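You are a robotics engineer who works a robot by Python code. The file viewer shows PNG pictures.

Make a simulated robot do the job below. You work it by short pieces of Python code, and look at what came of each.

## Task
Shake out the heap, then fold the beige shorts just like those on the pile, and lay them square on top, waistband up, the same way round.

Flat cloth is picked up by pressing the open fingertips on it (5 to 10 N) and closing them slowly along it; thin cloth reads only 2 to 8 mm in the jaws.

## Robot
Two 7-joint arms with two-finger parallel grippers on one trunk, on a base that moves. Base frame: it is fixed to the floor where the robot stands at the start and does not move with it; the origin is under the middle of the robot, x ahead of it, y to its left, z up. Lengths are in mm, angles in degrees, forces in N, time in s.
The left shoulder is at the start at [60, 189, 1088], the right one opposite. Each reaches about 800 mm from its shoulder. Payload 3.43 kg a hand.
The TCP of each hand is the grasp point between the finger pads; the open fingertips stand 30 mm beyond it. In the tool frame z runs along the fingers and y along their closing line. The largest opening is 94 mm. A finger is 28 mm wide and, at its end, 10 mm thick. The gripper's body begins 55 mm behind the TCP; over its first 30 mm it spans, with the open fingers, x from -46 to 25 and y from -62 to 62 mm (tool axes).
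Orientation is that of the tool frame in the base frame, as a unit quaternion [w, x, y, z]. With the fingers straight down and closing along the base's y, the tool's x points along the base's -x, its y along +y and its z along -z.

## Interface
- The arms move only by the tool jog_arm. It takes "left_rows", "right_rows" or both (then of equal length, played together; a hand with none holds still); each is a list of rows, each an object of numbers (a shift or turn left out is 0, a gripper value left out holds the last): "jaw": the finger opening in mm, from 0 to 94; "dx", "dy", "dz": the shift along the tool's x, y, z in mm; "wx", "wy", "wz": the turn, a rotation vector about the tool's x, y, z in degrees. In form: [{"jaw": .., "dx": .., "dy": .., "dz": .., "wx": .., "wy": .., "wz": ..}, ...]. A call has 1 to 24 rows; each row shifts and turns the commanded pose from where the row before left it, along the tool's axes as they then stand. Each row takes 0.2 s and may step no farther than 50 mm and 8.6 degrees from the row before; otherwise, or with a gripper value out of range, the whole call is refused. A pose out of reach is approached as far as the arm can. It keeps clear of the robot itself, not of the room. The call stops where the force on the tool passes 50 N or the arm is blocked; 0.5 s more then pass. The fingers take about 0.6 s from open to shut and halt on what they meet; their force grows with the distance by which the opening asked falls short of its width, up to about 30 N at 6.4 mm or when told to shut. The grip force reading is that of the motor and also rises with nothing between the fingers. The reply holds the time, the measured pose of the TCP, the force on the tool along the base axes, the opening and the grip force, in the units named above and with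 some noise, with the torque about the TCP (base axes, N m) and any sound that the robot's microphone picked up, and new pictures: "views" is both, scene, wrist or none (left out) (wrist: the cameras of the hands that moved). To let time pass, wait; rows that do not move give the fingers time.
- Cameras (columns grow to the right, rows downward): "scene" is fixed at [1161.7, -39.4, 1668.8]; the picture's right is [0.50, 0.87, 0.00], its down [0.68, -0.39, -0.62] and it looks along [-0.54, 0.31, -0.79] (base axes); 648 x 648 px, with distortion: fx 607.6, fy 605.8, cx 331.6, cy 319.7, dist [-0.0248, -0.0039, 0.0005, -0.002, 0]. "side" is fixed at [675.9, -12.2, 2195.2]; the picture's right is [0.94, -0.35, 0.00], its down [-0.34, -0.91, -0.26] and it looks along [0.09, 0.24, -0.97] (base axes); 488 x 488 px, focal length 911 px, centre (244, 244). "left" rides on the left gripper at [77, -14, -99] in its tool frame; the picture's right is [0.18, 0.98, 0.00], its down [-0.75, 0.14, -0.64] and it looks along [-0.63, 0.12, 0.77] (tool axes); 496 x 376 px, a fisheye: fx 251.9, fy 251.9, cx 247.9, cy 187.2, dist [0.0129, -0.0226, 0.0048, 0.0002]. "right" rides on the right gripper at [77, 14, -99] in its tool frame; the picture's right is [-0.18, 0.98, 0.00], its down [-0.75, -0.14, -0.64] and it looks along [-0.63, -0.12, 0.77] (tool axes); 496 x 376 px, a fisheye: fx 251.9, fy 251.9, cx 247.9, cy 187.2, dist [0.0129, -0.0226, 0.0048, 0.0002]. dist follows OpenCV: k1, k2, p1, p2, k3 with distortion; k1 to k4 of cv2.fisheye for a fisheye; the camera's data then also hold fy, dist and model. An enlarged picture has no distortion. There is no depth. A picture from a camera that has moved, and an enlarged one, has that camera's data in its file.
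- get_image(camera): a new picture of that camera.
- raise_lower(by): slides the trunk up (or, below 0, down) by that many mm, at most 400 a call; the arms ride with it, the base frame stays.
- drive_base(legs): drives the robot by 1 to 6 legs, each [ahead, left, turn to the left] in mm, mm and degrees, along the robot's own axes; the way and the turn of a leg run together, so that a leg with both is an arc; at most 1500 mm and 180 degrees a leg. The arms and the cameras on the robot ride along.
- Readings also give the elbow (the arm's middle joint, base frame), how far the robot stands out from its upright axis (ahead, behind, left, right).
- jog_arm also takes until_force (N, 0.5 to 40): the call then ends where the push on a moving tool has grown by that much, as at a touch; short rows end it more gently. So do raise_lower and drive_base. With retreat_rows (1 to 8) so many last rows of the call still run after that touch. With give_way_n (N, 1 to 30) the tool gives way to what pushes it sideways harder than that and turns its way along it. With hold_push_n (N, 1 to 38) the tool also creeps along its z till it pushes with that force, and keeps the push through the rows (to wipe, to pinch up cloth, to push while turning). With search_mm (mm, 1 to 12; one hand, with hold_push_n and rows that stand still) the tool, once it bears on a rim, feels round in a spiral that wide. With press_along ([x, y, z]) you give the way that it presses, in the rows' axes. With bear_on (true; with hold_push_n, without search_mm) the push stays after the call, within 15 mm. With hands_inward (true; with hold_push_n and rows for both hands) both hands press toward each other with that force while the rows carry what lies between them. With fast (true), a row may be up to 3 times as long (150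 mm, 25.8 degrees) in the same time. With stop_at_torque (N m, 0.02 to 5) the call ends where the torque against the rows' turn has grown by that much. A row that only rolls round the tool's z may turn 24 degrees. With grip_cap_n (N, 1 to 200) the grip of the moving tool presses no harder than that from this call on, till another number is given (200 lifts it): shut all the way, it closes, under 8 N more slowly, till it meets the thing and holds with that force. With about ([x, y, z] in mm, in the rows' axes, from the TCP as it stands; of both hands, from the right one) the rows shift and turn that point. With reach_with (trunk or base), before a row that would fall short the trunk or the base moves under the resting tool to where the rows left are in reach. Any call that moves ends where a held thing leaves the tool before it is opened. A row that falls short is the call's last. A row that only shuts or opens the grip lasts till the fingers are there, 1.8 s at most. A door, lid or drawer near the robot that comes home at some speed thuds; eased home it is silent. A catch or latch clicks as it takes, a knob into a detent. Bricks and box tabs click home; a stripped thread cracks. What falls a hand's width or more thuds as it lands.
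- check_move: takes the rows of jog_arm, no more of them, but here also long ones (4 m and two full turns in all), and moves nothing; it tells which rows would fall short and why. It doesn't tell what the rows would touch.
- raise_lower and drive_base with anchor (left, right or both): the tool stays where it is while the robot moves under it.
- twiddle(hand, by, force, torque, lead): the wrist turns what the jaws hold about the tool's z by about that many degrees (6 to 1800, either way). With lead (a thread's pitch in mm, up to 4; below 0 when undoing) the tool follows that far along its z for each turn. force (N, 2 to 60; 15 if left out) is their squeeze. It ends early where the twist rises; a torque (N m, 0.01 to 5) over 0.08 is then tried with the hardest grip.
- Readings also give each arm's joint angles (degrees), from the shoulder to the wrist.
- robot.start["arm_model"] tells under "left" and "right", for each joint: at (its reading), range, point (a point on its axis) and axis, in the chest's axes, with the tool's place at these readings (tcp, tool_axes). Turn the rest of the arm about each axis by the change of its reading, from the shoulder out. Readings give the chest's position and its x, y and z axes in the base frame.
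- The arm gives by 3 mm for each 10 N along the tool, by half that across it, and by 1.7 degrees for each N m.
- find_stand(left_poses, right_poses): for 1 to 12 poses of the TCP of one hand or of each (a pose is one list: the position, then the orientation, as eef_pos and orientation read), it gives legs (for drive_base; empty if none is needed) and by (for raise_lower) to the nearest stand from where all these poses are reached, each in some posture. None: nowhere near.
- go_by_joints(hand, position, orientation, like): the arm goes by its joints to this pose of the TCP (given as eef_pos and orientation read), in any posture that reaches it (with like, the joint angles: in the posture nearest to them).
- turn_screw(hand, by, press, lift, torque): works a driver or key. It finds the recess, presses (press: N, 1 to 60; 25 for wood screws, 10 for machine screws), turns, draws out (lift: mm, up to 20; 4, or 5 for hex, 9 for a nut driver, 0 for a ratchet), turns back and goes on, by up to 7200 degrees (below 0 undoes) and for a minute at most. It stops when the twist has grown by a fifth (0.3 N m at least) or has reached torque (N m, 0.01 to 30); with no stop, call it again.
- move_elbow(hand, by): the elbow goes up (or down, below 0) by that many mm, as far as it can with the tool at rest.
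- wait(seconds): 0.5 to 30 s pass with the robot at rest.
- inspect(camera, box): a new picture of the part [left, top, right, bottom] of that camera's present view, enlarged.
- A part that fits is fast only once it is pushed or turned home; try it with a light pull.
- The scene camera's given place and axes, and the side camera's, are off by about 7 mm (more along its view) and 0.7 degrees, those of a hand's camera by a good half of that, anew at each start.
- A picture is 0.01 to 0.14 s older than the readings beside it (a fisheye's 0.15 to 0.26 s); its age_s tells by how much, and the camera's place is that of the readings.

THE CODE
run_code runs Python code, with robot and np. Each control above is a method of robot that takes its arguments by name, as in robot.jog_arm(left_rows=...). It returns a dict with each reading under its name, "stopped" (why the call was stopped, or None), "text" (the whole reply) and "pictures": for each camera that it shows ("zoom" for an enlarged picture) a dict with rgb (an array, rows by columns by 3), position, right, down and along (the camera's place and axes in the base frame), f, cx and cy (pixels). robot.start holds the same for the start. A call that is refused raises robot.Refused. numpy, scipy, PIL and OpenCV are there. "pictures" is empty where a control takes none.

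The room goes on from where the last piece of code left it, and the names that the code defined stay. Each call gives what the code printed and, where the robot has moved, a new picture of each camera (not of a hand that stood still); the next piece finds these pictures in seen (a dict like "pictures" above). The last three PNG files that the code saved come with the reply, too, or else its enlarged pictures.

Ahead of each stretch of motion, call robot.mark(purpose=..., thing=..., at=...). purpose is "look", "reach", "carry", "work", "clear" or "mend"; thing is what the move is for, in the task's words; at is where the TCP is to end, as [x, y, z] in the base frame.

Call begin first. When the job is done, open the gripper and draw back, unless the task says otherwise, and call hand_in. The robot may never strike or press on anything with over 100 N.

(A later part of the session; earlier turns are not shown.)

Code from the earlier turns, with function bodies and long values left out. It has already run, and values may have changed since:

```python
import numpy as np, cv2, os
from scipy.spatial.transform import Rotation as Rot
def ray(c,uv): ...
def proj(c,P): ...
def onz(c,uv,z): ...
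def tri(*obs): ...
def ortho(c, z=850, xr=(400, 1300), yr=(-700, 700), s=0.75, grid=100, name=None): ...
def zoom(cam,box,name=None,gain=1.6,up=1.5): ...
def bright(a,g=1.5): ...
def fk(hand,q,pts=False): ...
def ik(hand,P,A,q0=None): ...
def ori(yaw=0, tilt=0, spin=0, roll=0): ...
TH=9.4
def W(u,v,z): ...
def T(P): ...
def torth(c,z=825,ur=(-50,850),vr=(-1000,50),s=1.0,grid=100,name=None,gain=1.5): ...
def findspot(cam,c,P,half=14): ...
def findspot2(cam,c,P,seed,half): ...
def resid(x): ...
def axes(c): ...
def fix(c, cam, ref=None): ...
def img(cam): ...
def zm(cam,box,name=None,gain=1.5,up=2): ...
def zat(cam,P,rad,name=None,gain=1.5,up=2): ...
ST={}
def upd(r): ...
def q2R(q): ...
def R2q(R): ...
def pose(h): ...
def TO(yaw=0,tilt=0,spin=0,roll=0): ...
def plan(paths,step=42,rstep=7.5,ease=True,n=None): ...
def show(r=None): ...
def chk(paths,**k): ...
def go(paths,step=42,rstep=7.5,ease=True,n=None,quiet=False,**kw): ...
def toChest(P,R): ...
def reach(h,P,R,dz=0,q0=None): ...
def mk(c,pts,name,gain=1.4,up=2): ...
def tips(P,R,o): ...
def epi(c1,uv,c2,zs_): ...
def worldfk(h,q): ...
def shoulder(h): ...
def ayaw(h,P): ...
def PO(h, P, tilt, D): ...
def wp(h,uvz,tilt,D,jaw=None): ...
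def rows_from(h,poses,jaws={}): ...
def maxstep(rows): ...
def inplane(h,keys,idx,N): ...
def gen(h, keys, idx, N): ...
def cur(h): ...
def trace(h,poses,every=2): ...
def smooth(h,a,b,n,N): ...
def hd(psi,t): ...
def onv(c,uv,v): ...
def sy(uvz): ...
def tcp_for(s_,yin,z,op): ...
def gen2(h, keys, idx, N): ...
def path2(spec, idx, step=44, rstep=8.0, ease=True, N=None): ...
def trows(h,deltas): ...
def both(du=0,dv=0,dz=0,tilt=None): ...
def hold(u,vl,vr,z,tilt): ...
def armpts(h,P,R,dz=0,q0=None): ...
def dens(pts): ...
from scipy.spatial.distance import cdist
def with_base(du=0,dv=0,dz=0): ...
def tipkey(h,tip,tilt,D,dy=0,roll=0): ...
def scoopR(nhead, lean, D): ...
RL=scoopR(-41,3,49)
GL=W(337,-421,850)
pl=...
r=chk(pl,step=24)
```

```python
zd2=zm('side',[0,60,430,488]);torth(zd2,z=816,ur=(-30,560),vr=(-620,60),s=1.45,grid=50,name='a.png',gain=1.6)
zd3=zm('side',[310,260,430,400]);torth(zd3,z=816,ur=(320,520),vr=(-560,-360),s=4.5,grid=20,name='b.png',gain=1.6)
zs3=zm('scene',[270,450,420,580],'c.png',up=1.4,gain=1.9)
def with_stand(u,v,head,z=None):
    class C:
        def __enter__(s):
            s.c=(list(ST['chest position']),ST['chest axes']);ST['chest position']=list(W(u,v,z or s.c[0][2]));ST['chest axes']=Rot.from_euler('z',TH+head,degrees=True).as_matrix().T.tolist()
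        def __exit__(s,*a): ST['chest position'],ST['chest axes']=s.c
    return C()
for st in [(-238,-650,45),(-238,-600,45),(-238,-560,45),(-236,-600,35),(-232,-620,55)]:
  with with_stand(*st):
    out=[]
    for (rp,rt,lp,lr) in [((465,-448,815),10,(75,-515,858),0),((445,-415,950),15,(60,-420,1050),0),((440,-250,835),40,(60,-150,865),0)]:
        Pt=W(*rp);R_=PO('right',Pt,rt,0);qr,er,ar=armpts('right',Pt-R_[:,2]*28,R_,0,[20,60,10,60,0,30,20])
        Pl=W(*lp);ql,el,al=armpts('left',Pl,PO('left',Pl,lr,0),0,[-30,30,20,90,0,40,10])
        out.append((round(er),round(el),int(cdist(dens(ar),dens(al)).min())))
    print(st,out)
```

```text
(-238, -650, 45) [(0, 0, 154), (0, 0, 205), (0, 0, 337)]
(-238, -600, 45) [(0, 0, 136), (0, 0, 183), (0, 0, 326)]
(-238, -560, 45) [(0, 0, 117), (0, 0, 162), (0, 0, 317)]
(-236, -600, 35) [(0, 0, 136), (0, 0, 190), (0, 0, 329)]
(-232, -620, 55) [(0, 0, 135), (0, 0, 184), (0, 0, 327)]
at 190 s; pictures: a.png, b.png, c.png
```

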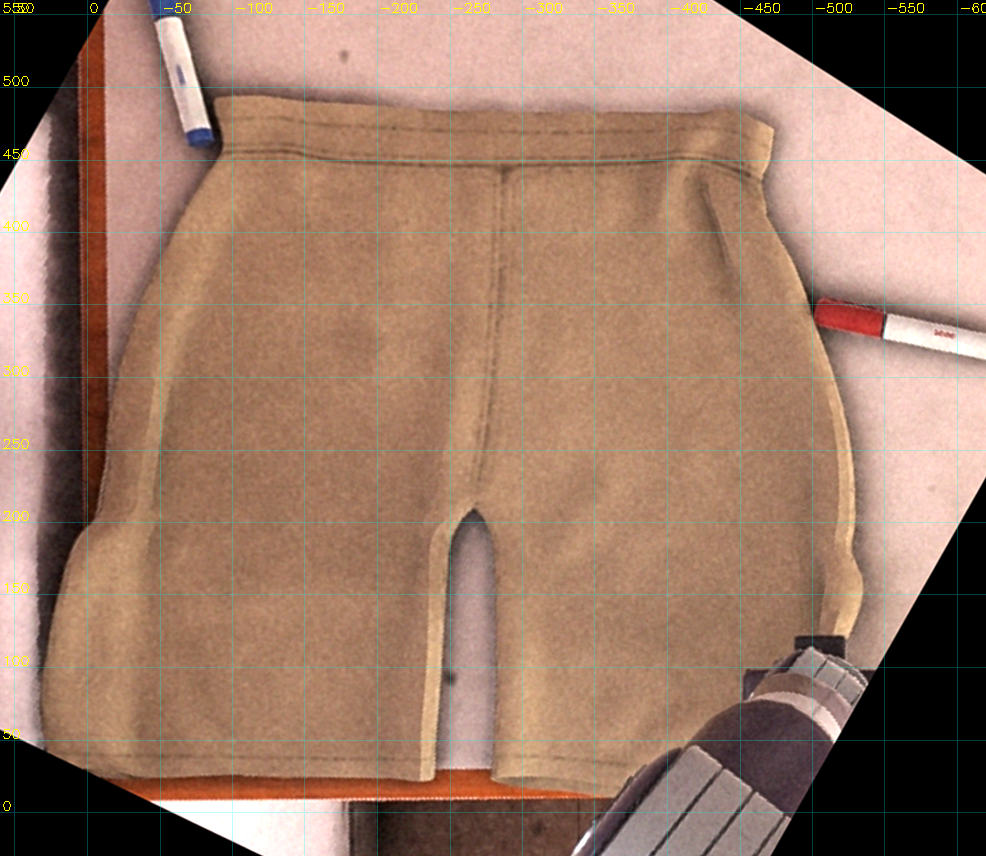

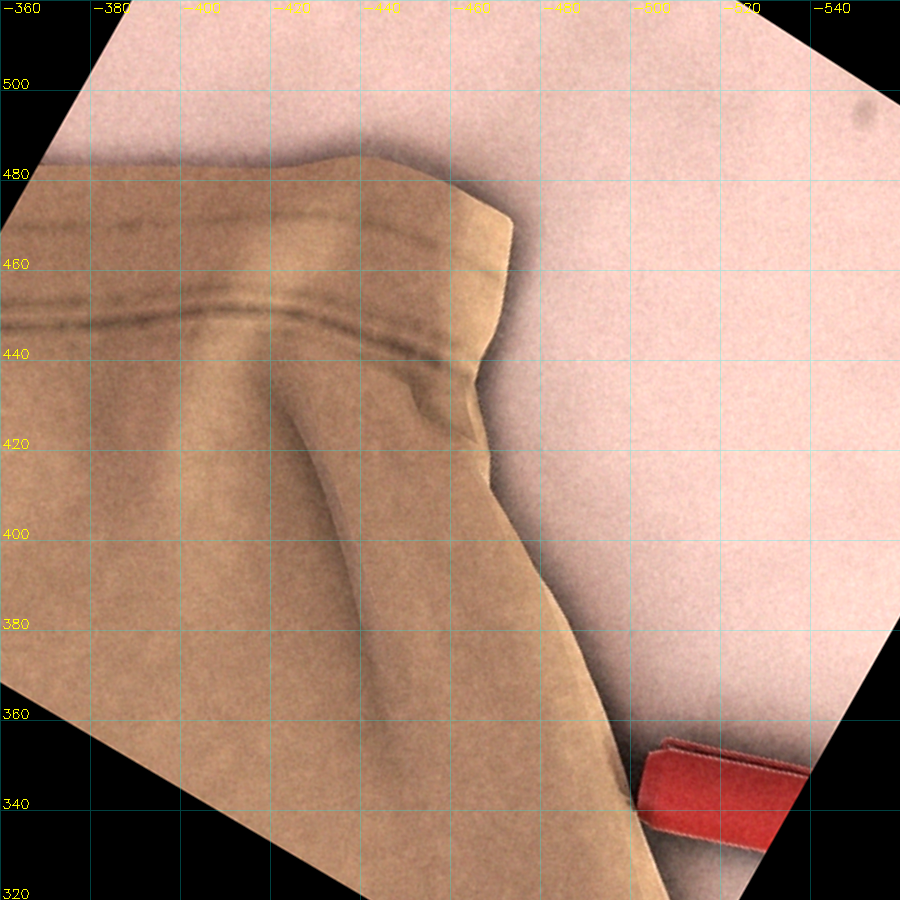

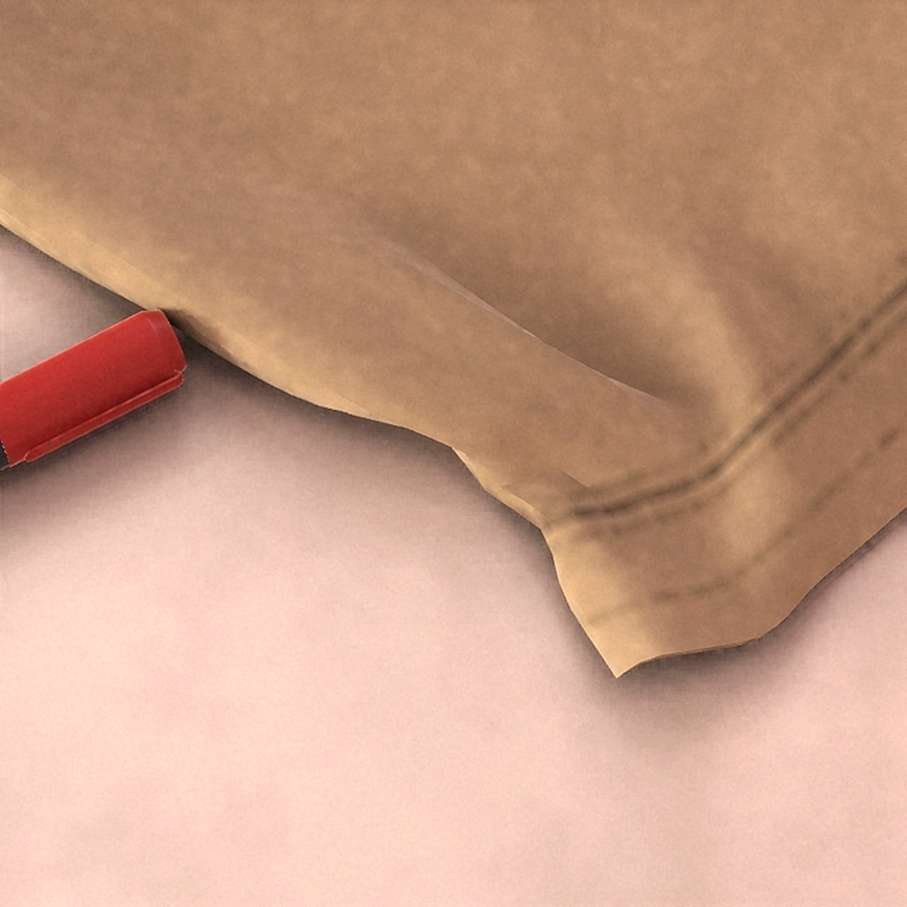

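```python
def legfor(u,v,head):
    x,y,hd_=ST['robot x, y, heading'];d=W(u,v,0)[:2]-[x,y];dh=(TH+head-hd_+180)%360-180;a=np.radians(hd_+dh/2)
    k=1 if abs(dh)<1e-3 else np.radians(dh/2)/np.sin(np.radians(dh/2))
    l=np.array([[np.cos(a),np.sin(a)],[-np.sin(a),np.cos(a)]])@d*k
    return [float(l[0]),float(l[1]),float(dh)]
leg=legfor(-256,-628,50);print(leg)
PLh,RLh=pose('left');ql=ST['left_joint angles']
for s_ in np.linspace(0,1,6):
    with with_stand(-217-39*s_,-523-105*s_,50*s_):
        ql,el,al=armpts('left',PLh,RLh,0,ql)
        Pw,A,pts=worldfk('right',ST['right_joint angles']);ar=np.array(pts[1:]+[Pw])
        print(round(s_,1),ql.round(),round(el),'gap',int(cdist(dens(ar),dens(al)).min()),T(Pw).round())
```

```text
[-84.28002063034197, -81.99151652324538, 49.900000000000006]
0.0 [-38.  26.  39. 108.   2.   7.  36.] 0 gap 297 [ 199. -852. 1149.]
0.2 [-41.  29.  37. 103.   1.  11.  30.] 0 gap 283 [ 242. -795. 1149.]
0.4 [-45.  32.  34.  98.   1.  15.  24.] 0 gap 268 [ 271. -732. 1149.]
0.6 [-49.  36.  32.  92.   1.  20.  18.] 0 gap 252 [ 284. -663. 1149.]
0.8 [-53.  41.  28.  86.   1.  25.  12.] 0 gap 234 [ 282. -591. 1149.]
1.0 [-57.  46.  25.  79.   1.  30.   7.] 0 gap 207 [ 263. -521. 1149.]
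at 190 s; pictures: none, as the robot has not moved
```

```python
robot.mark(purpose='reach',thing='beige shorts, right waist corner',at=W(263,-521,1149).tolist())
r=upd(robot.drive_base(legs=[leg],anchor='left'));show();print(ST['robot x, y, heading'])
```

```text
left [  75.4 -511.8  856.1] z-axis [-0.   -0.01 -1.  ] open 3.4 F [0.3, 0.2, 0.2] q [-56.8, 46.2, 24.4, 79.0, 0.5, 30.5, 6.6]
right [ 262.1 -515.2 1148.6] z-axis [ 0.3   0.17 -0.94] open 53.9 F [-0.1, 0.9, 0.3] q [21.4, -5.7, 21.6, 104.6, 0.4, 39.3, -22.1]
chest [-255.8 -628.5 1147.6] t 197.6 stopped None
[289.6, -136.5, 59.8]
at 198 s; pictures: scene, right, left, side
```

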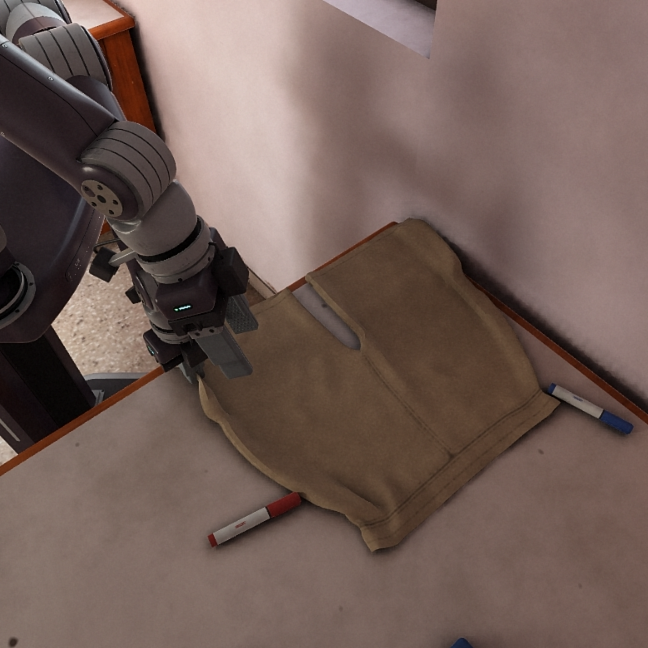

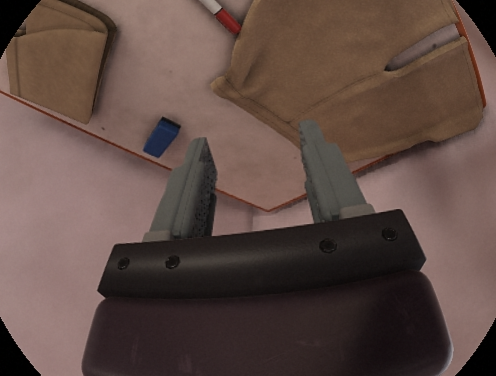

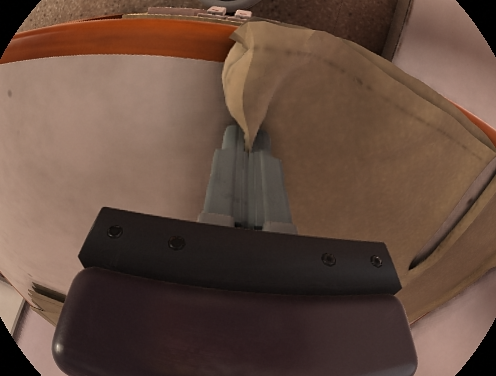

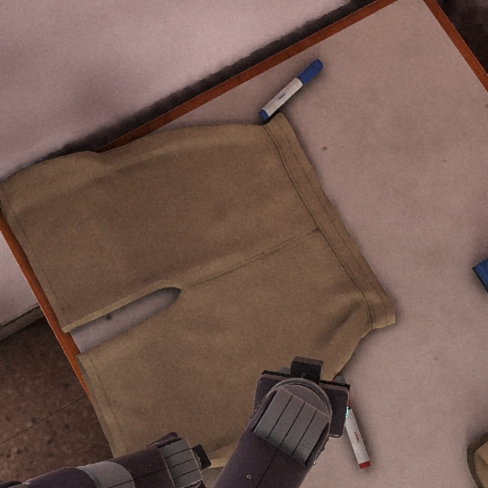

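```python
zp5=zm('right',[0,0,130,130])
GR=W(450,-455,848);RR=PO('right',GR,6,0)
print(reach('right',GR,RR))
pl={'right':[(W(400,-470,1000),PO('right',W(400,-470,1000),12,0)),(GR-RR[:,2]*60,RR),(GR-RR[:,2]*18,RR)]}
r=chk(pl)
if 'every row' in r['text']:
    robot.mark(purpose='reach',thing='beige shorts, right waist corner',at=GR.tolist())
    go(pl)
    c=img('right');mk(c,[W(470,-474,816),W(436,-466,816),W(342,-501,818)]+tips(GR,RR,54),'a.png')
    zat('scene',W(450,-455,830),90,'b.png',up=1.4,gain=1.8)
```

```text
(array([25., 75.,  5., 45., -0., 49., 25.]), np.float64(0.0))
12 rows: every row is in reach
left [  75.7 -512.   856. ] z-axis [-0. -0. -1.] open 3.4 F [0.3, 0.2, 0.4] q [-56.9, 45.0, 24.3, 79.8, 0.5, 31.0, 6.7]
right [ 447.9 -456.   865.9] z-axis [ 0.09  0.04 -0.99] open 53.9 F [-0.2, 0.3, 0.5] q [25.1, 67.9, 11.7, 44.6, -0.1, 49.8, 25.6]
chest [-254.2 -628.  1140.5] t 201.0 stopped None
at 201 s; pictures: scene, right, side, a.png, b.png
```

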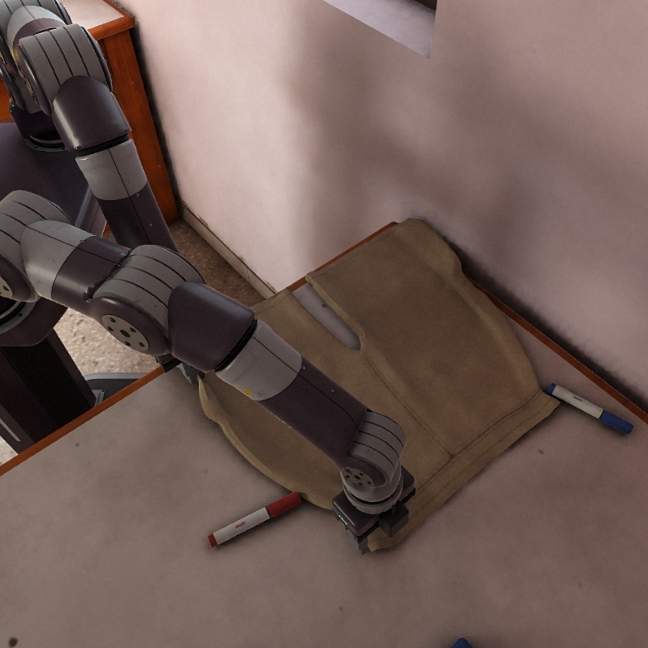

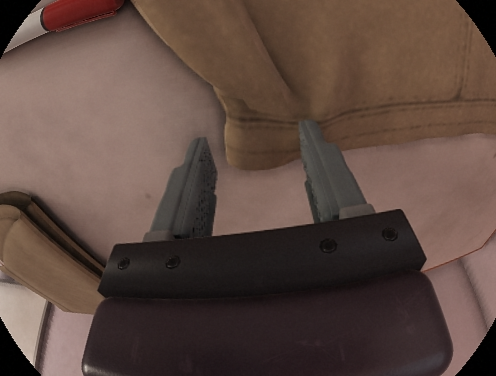

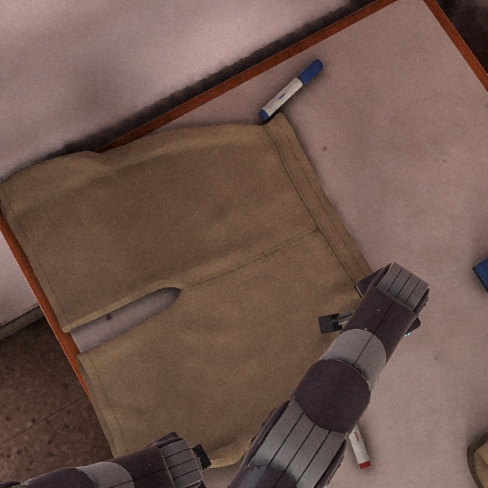

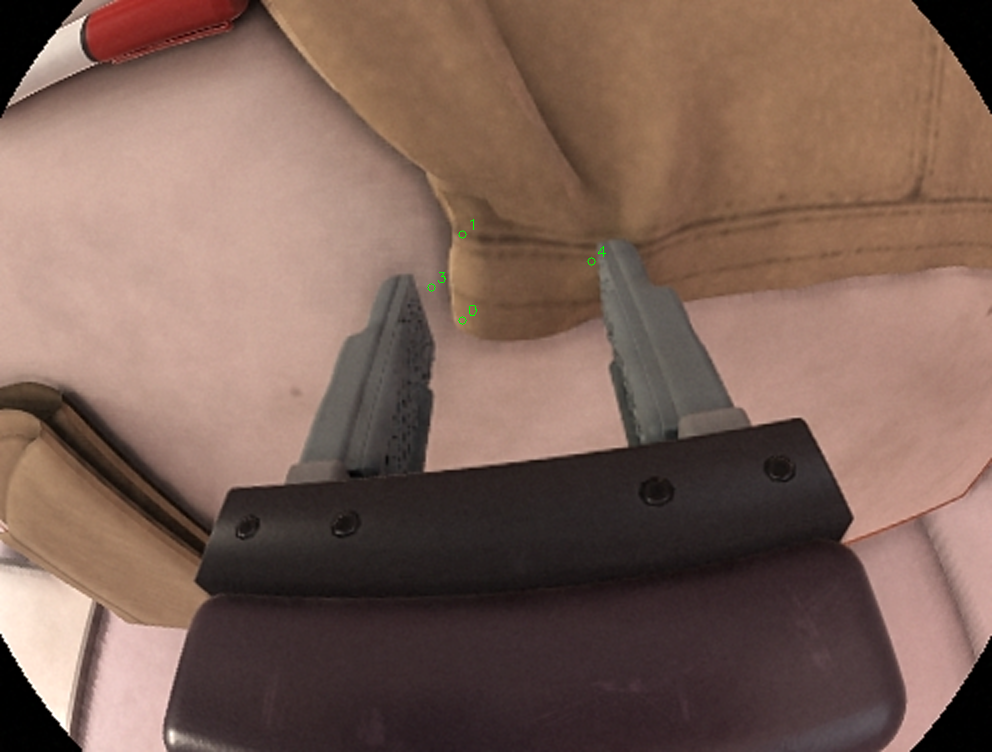

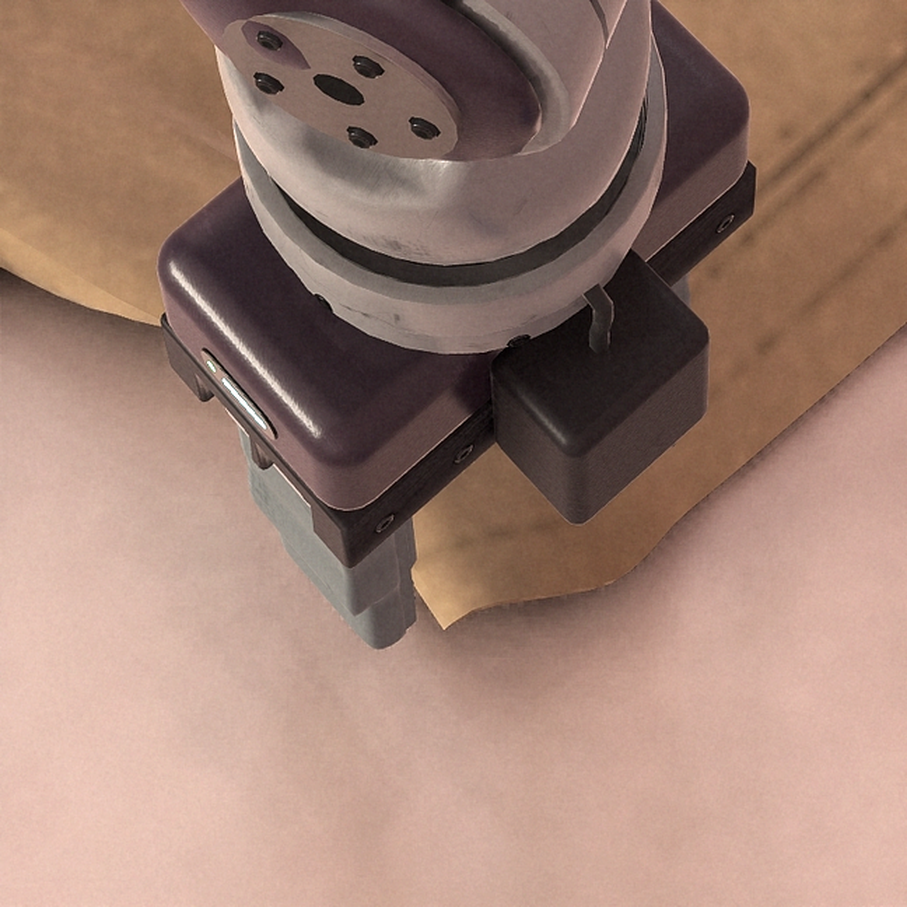

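```python
show()
cs=img('scene'); cd=img('side'); cr=img('right')
from PIL import Image
Image.fromarray(cs['rgb']).save('a_scene.png'); Image.fromarray(cd['rgb']).save('a_side.png'); Image.fromarray(cr['rgb']).save('a_right.png')
```

```text
left [  75.7 -512.   856. ] z-axis [-0. -0. -1.] open 3.4 F [0.3, 0.2, 0.4] q [-56.9, 45.0, 24.3, 79.8, 0.5, 31.0, 6.7]
right [ 447.9 -456.   865.9] z-axis [ 0.09  0.04 -0.99] open 53.9 F [-0.2, 0.3, 0.5] q [25.1, 67.9, 11.7, 44.6, -0.1, 49.8, 25.6]
chest [-254.2 -628.  1140.5] t 201.0 stopped None
at 201 s; pictures: a_scene.png, a_side.png, a_right.png
```

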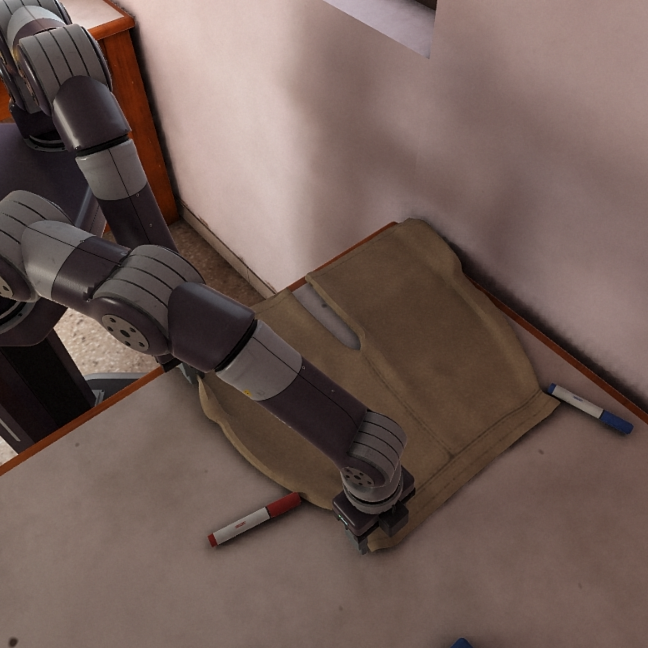

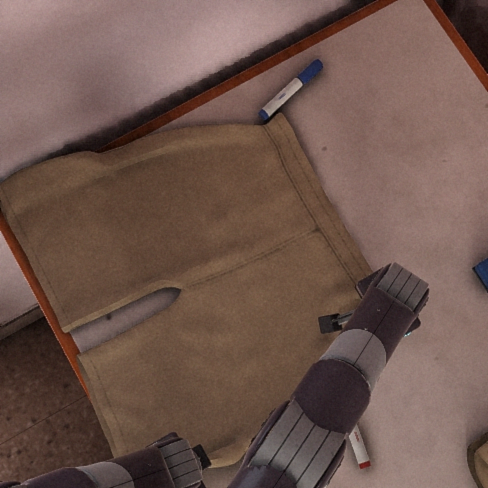

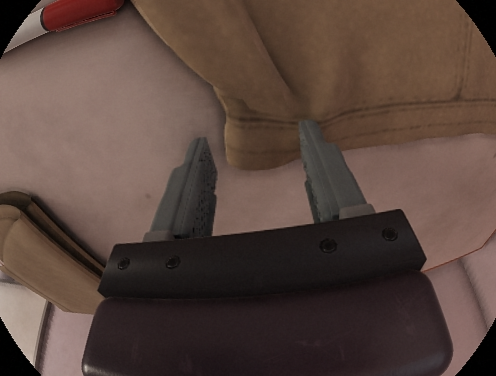

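```python
robot.mark(purpose='reach',thing='right waist end of the beige shorts',at=list(W(450,-458,846)))
rows=trows('right',[(0.5,-1.5,-4),(0.5,-1.5,-4)])+[{'dz':4}]*6
r=upd(robot.jog_arm(right_rows=rows,until_force=4));show();print(r['stopped'])
r=upd(robot.jog_arm(right_rows=[{},{}]+[{'jaw':j} for j in (46,38,30,22,14,7,0)]+[{}],hold_push_n=7));show();print(r['stopped'])
```

```text
left [  75.7 -512.   856. ] z-axis [-0. -0. -1.] open 3.4 F [0.1, 0.0, 0.3] q [-56.9, 45.1, 24.3, 79.7, 0.5, 31.0, 6.7]
right [ 450.2 -457.8  848.3] z-axis [ 0.09  0.05 -0.99] open 53.6 F [-0.1, -0.1, 2.3] q [25.4, 71.1, 11.1, 42.5, 0.1, 49.3, 25.2]
chest [-254.5 -628.2 1140.4] t 202.8 stopped stopped in row 7 (right hand): the force on the tool changed by as much as was asked; the commanded pose now lies on the row's line, as far along as the tool got
stopped in row 7 (right hand): the force on the tool changed by as much as was asked; the commanded pose now lies on the row's line, as far along as the tool got
left [  75.4 -512.   856.1] z-axis [-0. -0. -1.] open 3.4 F [0.0, -0.2, 0.2] q [-56.9, 45.1, 24.3, 79.6, 0.5, 31.1, 6.7]
right [ 450.  -457.   849.1] z-axis [ 0.1   0.05 -0.99] open 7.8 F [-1.2, 1.5, 7.6] q [25.5, 70.7, 11.4, 42.8, 0.3, 48.6, 25.1]
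chest [-255.3 -628.2 1140.4] t 211.2 stopped None
None
at 211 s; pictures: scene, right, side
```

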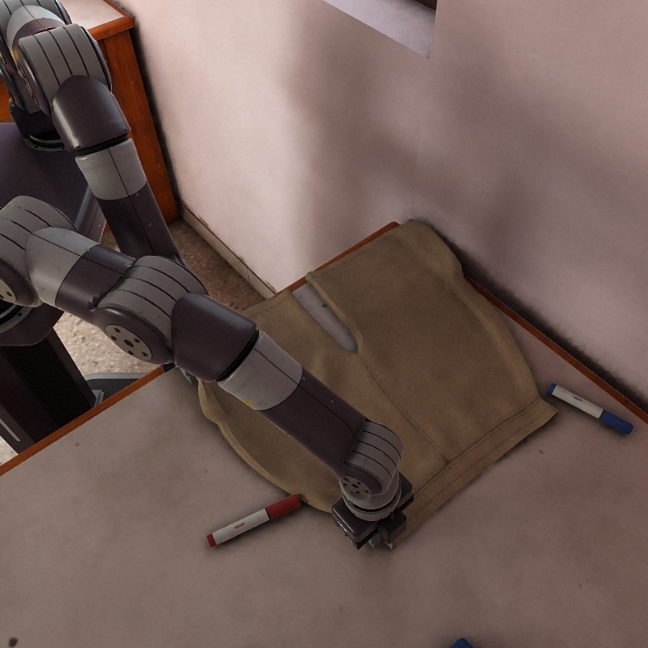

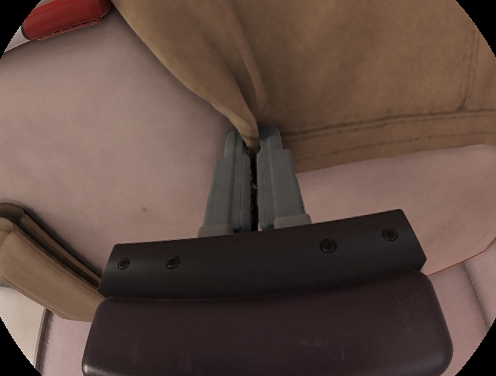

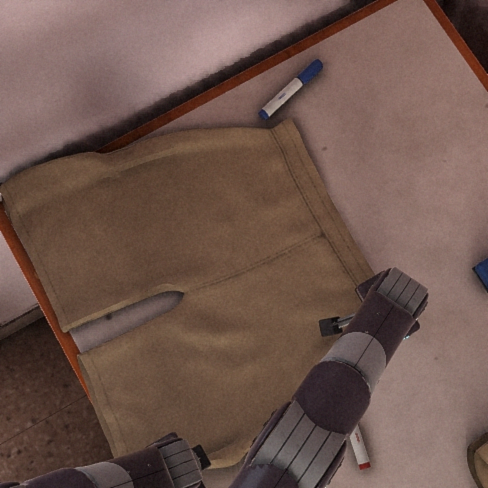

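```python
def curkey(h,D=None):
    P,R=pose(h);z=R[:,2];tilt=np.degrees(np.arccos(-z[2]));return (*T(P),0,tilt,0,0 if D is None else D)
kR=[curkey('right'),tipkey('right',(454,-463,868),7,0),tipkey('right',(466,-493,932),12,0)]
kL=[curkey('left'),tipkey('left',(80,-514,895),0,0),tipkey('left',(96,-530,1000),0,0)]
print(np.round(kR),np.round(kL))
rows,poses=path2({'right':kR,'left':kL},[0,.4,1],step=26)
print(len(rows['left_rows']));print(rows['right_rows'][0],rows['left_rows'][0])
trace('right',poses['right']);trace('left',poses['left'])
print(robot.check_move(**rows)['text'][:600])
```

```text
[[ 450. -457.  849.    0.    6.    0.    0.]
 [ 451. -464.  896.    0.    7.    0.    0.]
 [ 461. -495.  959.    0.   12.    0.    0.]] [[  75. -512.  856.    0.    0.    0.    0.]
 [  80. -514.  923.    0.    0.    0.    0.]
 [  96. -530. 1028.    0.    0.    0.    0.]]
8
{'dx': -0.941, 'dy': -0.179, 'dz': -9.085, 'wx': 0.241, 'wy': -0.152, 'wz': -0.222} {'dx': -0.467, 'dy': -0.147, 'dz': -12.468, 'wx': -0.182, 'wy': -0.483, 'wz': 0.699}
right 0 [ 450. -458.  858.] [25. 69. 11. 44. -0. 49. 25.] 0.0 wrist [ 429. -467. 1062.]
right 2 [ 451. -464.  893.] [26. 64. 12. 48. -0. 50. 25.] 0.0 wrist [ 428. -474. 1096.]
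right 4 [ 454. -474.  924.] [27. 58. 13. 52. -0. 49. 24.] 0.0 wrist [ 426. -486. 1127.]
right 6 [ 459. -490.  953.] [29. 52. 14. 56. -0. 46. 22.] 0.0 wrist [ 422. -505. 1154.]
right 7 [ 461. -495.  959.] [29. 51. 14. 57. -0. 46. 21.] 0.0 wrist [ 421. -511. 1160.]
left 0 [  76. -512.  869.] [-57.  43.  24.  81.   0.  32.   6.] 0.0 wrist [  75. -512. 1074.]
left 2 [  80. -514.  918.] [-57.  38.  22.  82.   0.  38.   6.] 0.0 wrist [  80. -514. 1123.]
left 4 [  85. -519.  968.] [-58.  34.  19.  82.   0.  45.   7.] 0.0 wrist [  85. -519. 1173.]
left 6 [  94. -527. 1016.] [-59.  32.  15.  80.   0.  53.   8.] 0.0 wrist [  94. -527. 1221.]
left 7 [  96. -530. 1028.] [-59.  32.  14.  79.   0.  55.   8.] 0.0 wrist [  96. -530. 1233.]
every row is in reach
at 211 s; pictures: scene, side
```

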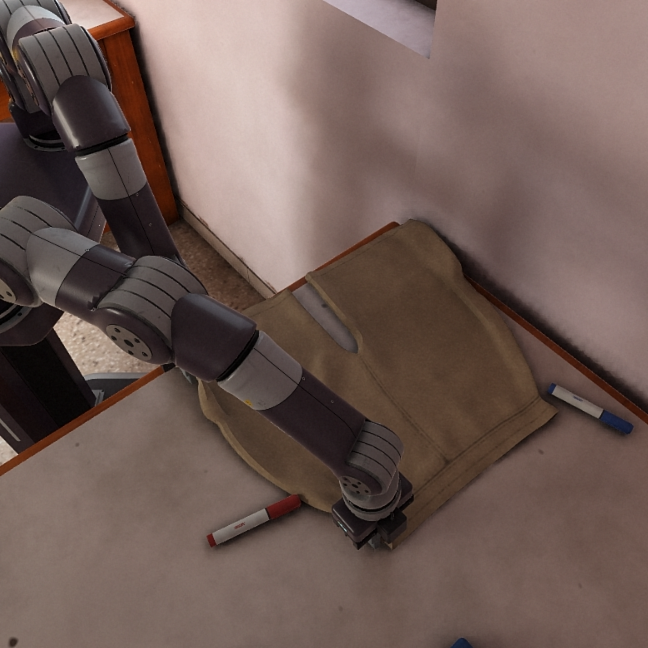

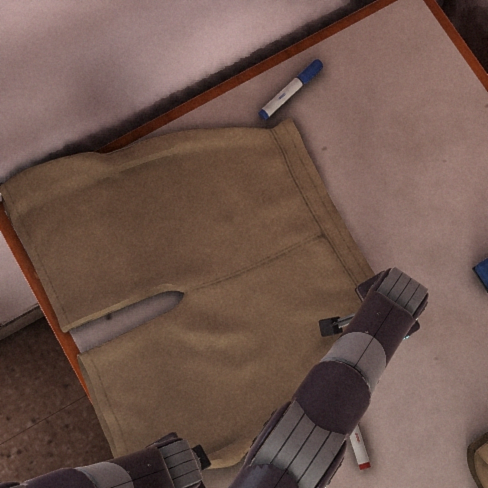

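```python
robot.mark(purpose='work',thing='fold the right half of the beige shorts onto the left',at=list(W(461,-495,959)))
r=upd(robot.jog_arm(**rows));show();print(r['stopped'])
```

```text
left [  96.4 -530.2 1028.2] z-axis [-0.  0. -1.] open 3.4 F [0.5, 0.4, -0.6] q [-59.0, 31.9, 14.1, 78.9, 0.0, 55.1, 8.4]
right [ 461.4 -495.5  956.6] z-axis [ 0.19  0.07 -0.98] open 7.1 F [-1.0, 0.6, -0.2] q [29.2, 50.8, 15.2, 56.2, -0.3, 46.1, 21.6]
chest [-254.5 -628.4 1140.4] t 213.2 stopped None
None
at 213 s; pictures: scene, right, left, side
```

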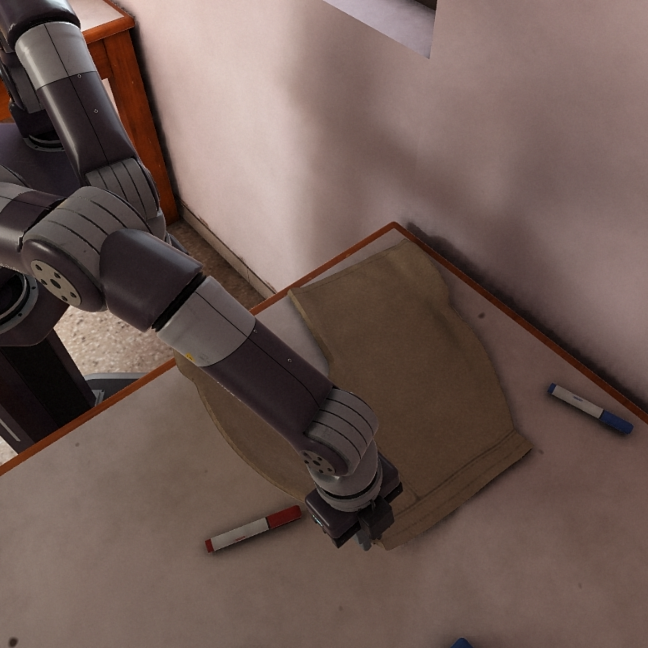

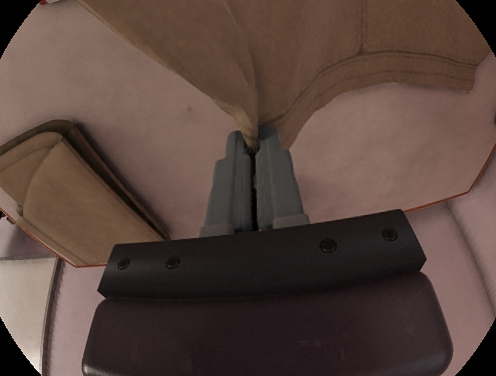

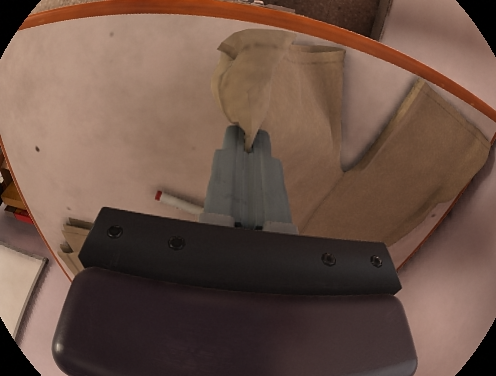

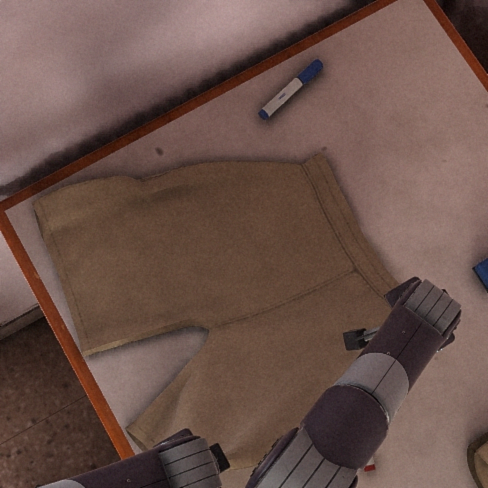

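```python
cs=img('scene'); cd=img('side'); cl=img('left'); cr=img('right')
a=torth(cs,z=815,ur=(-50,650),vr=(-750,50),s=1.0,grid=50,gain=1.6)
b=torth(cd,z=815,ur=(-50,650),vr=(-750,50),s=1.0,grid=50,gain=1.6)
Image.fromarray(np.hstack([a,b])).save('m1.png')
c=torth(cl,z=815,ur=(-50,650),vr=(-750,50),s=1.0,grid=50,gain=1.6)
d=torth(cr,z=815,ur=(-50,650),vr=(-750,50),s=1.0,grid=50,gain=1.6)
Image.fromarray(np.hstack([c,d])).save('m2.png')
for uv in [(210,540),(300,498),(207,545),(299,512)]: print(uv,T(onz(cs,uv,820)).round())
```

```text
(210, 540) [ 317. -635.  820.]
(300, 498) [ 349. -504.  820.]
(207, 545) [ 320. -642.  820.]
(299, 512) [ 364. -518.  820.]
at 214 s; pictures: m1.png, m2.png
```

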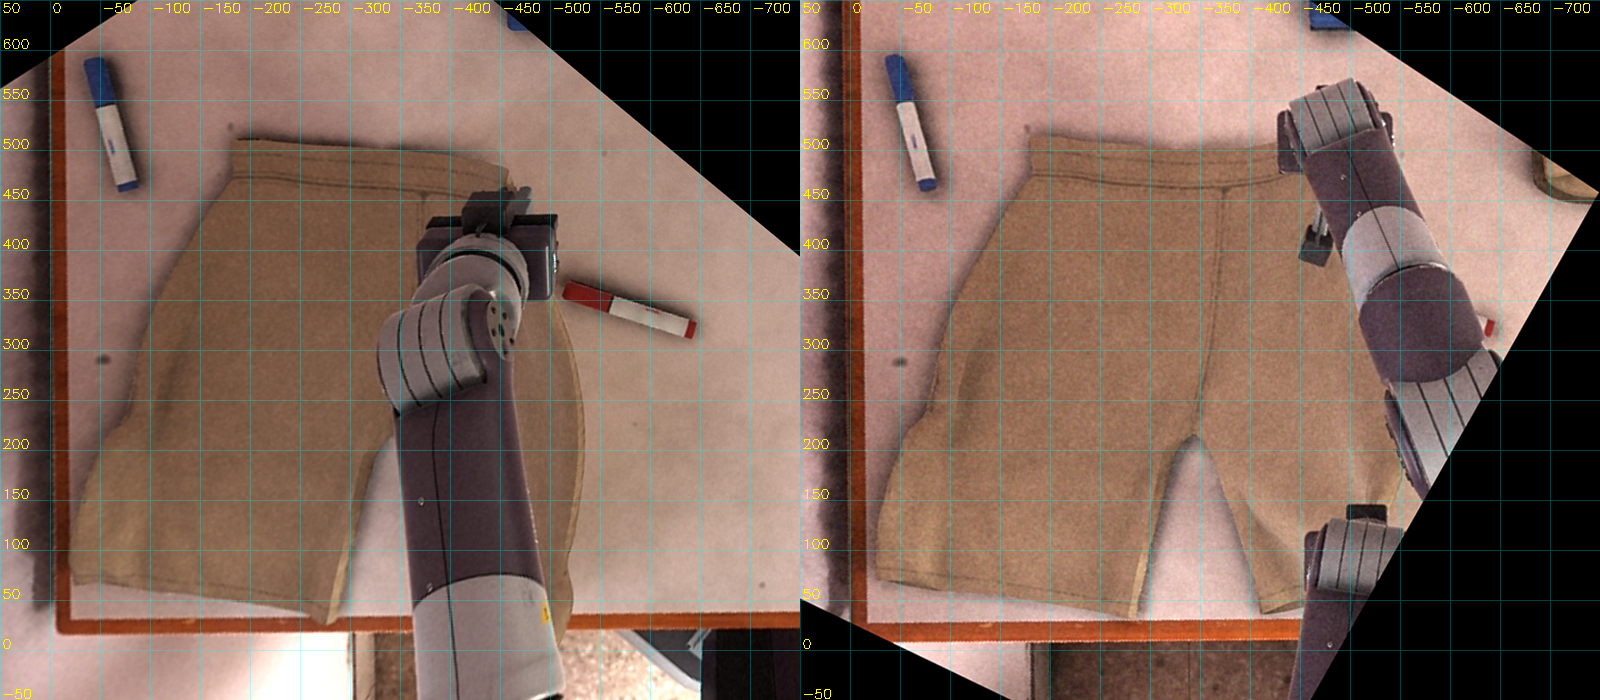

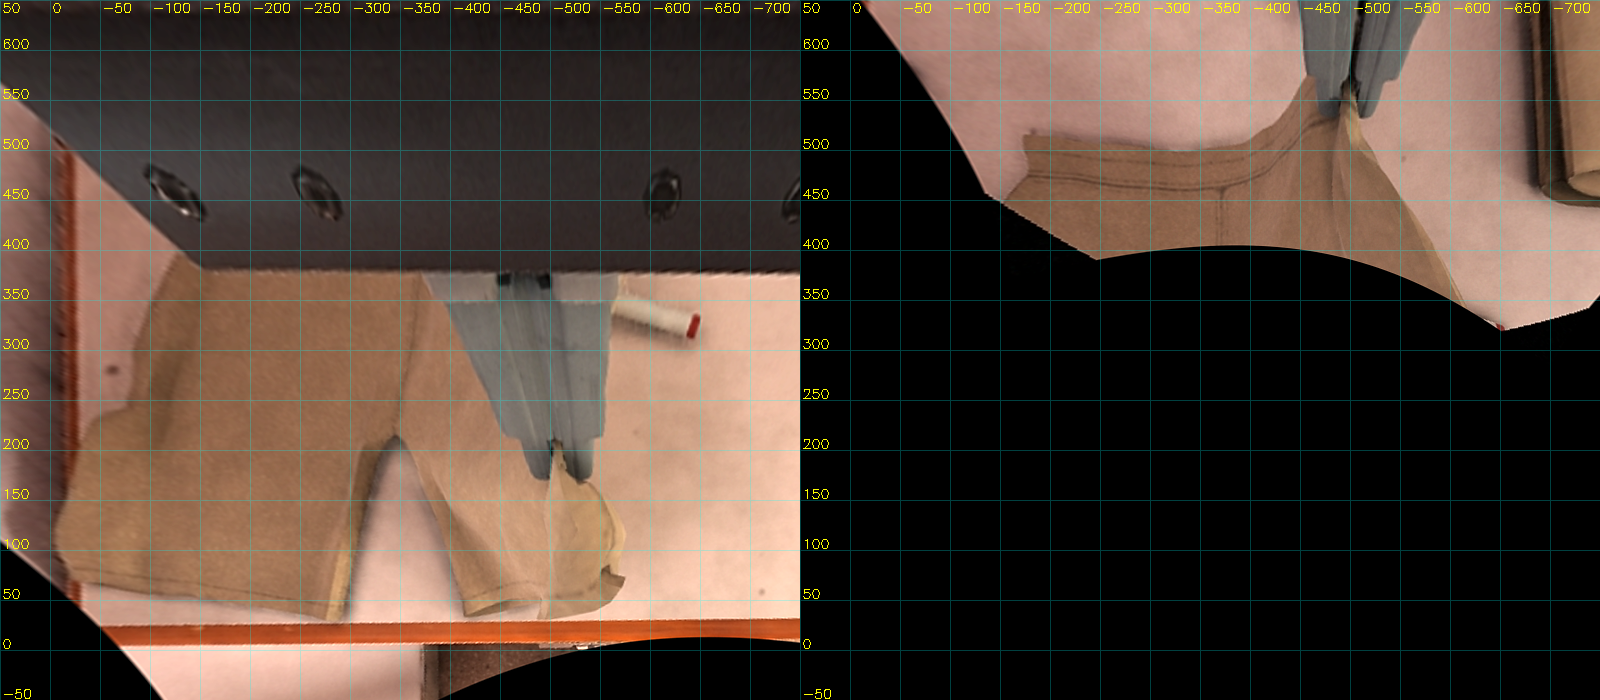

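```python
kR=[curkey('right'),tipkey('right',(470,-478,948),12,-1),tipkey('right',(474,-452,957),13,-3)]
kL=[curkey('left'),tipkey('left',(101,-495,1024),0,-1),tipkey('left',(106,-445,1037),0,-3)]
rowsA,poses=path2({'right':kR,'left':kL},[0,.5,1],step=30)
print(len(rowsA['left_rows']));print(robot.check_move(**rowsA)['text'][:300])
with with_stand(-255,-438,50):
    for t in (10,15,20,25):
        k=tipkey('right',(494,-210,838),t,-10);P=W(*k[:3]);print(t,reach('right',P,PO('right',P,t,-10)))
    for t in (0,5):
        k=tipkey('left',(126,-80,842),t,-8);P=W(*k[:3]);print(t,reach('left',P,PO('left',P,t,-8)))
print(ST['robot x, y, heading'],T(np.r_[ST['robot x, y, heading'][:2],0]),legfor(-255,-438,50.4))
print([k for k in ST.keys()])
```

```text
5
left hand would fall short: row 2, 3, 5 (row 2: joint 6 at its end (1 is at the shoulder); short by 8.0 mm and 0.0 degrees; the last pose is in reach with the trunk moved by 50.0 mm; with reach_with the robot looks for a place from which the rows are in reach)
10 (array([ 22.,  90., -12.,  35.,  -0.,  55.,  38.]), np.float64(15.4))
15 (array([22., 85., -1., 29., -0., 52., 38.]), np.float64(0.0))
20 (array([22., 74.,  9., 39., -0., 38., 38.]), np.float64(0.0))
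25 (array([22., 68., 15., 45., -0., 27., 38.]), np.float64(0.0))
0 (array([-29.,  61.,  13.,  59.,   0.,  48., -30.]), np.float64(0.0))
5 (array([-29.,  55.,  17.,  65.,   0.,  38., -30.]), np.float64(0.0))
[289.6, -136.5, 59.8] [-256.74722905 -630.02640451    0.        ] [149.0726133477589, 121.05597377322395, 0.0]
['stopped', 'taken', 'left_eef_pos', 'left_orientation', 'right_eef_pos', 'right_orientation', 'left_opening', 'right_opening', 'left_joint angles', 'right_joint angles', 'chest position', 'chest axes', 'time', 'left_ft_force', 'left_moment', 'left_gripper_force', 'left_elbow', 'right_ft_force', 'right_moment', 'right_gripper_force', 'right_elbow', "left joints allow a turn about the tool's z of", 'trunk travel left (down, up)', 'robot x, y, heading', 'stands out', 'left_mean force', 'right_mean force', "right joints allow a turn about the tool's z of", 'stopped in row 7 (left hand)', 'stopped in row 7 (right hand)']
at 214 s; pictures: scene, side
```

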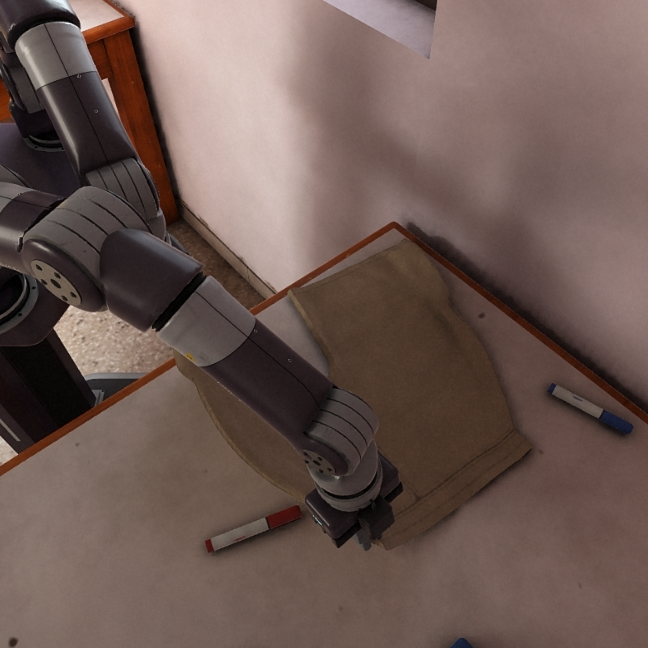

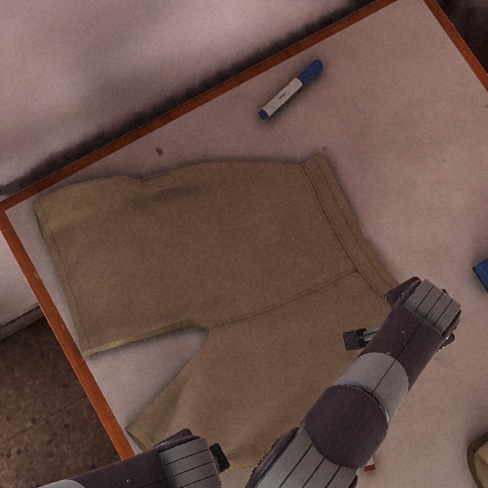

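```python
kL=[curkey('left'),tipkey('left',(101,-495,1024),4,-1),tipkey('left',(106,-445,1037),7,-3)]
rowsA,poses=path2({'right':kR,'left':kL},[0,.5,1],step=30)
t=robot.check_move(**rowsA)['text'];print(t[:300])
if 'every row' in t:
    robot.mark(purpose='work',thing='fold the right half of the beige shorts onto the left',at=list(W(468,-265,984)))
    r=upd(robot.jog_arm(**rowsA));print(r['stopped'])
    if not r['stopped']:
        r=upd(robot.drive_base(legs=[legfor(-257,-440,50.4)]));print(r['stopped'])
    show()
    cs=img('scene'); cd=img('side'); cl=img('left'); cr=img('right')
    a=torth(cs,z=815,ur=(-50,650),vr=(-750,50),s=1.0,grid=50,gain=1.6)
    b=torth(cd,z=815,ur=(-50,650),vr=(-750,50),s=1.0,grid=50,gain=1.6)
    Image.fromarray(np.hstack([a,b])).save('m1.png')
```

```text
every row is in reach
None
None
left [  99.7 -256.7 1064.7] z-axis [ 0.12  0.   -0.99] open 3.4 F [0.0, 0.0, -0.5] q [-48.5, 24.4, 14.7, 83.7, -0.1, 50.1, -4.9]
right [ 465.8 -266.8  984.5] z-axis [ 0.2   0.09 -0.97] open 6.8 F [-0.3, 0.3, -0.1] q [25.9, 53.9, 11.0, 50.4, 0.0, 51.6, 27.4]
chest [-256.3 -439.9 1140.6] t 218.1 stopped None
at 219 s; pictures: scene, right, left, side, m1.png
```

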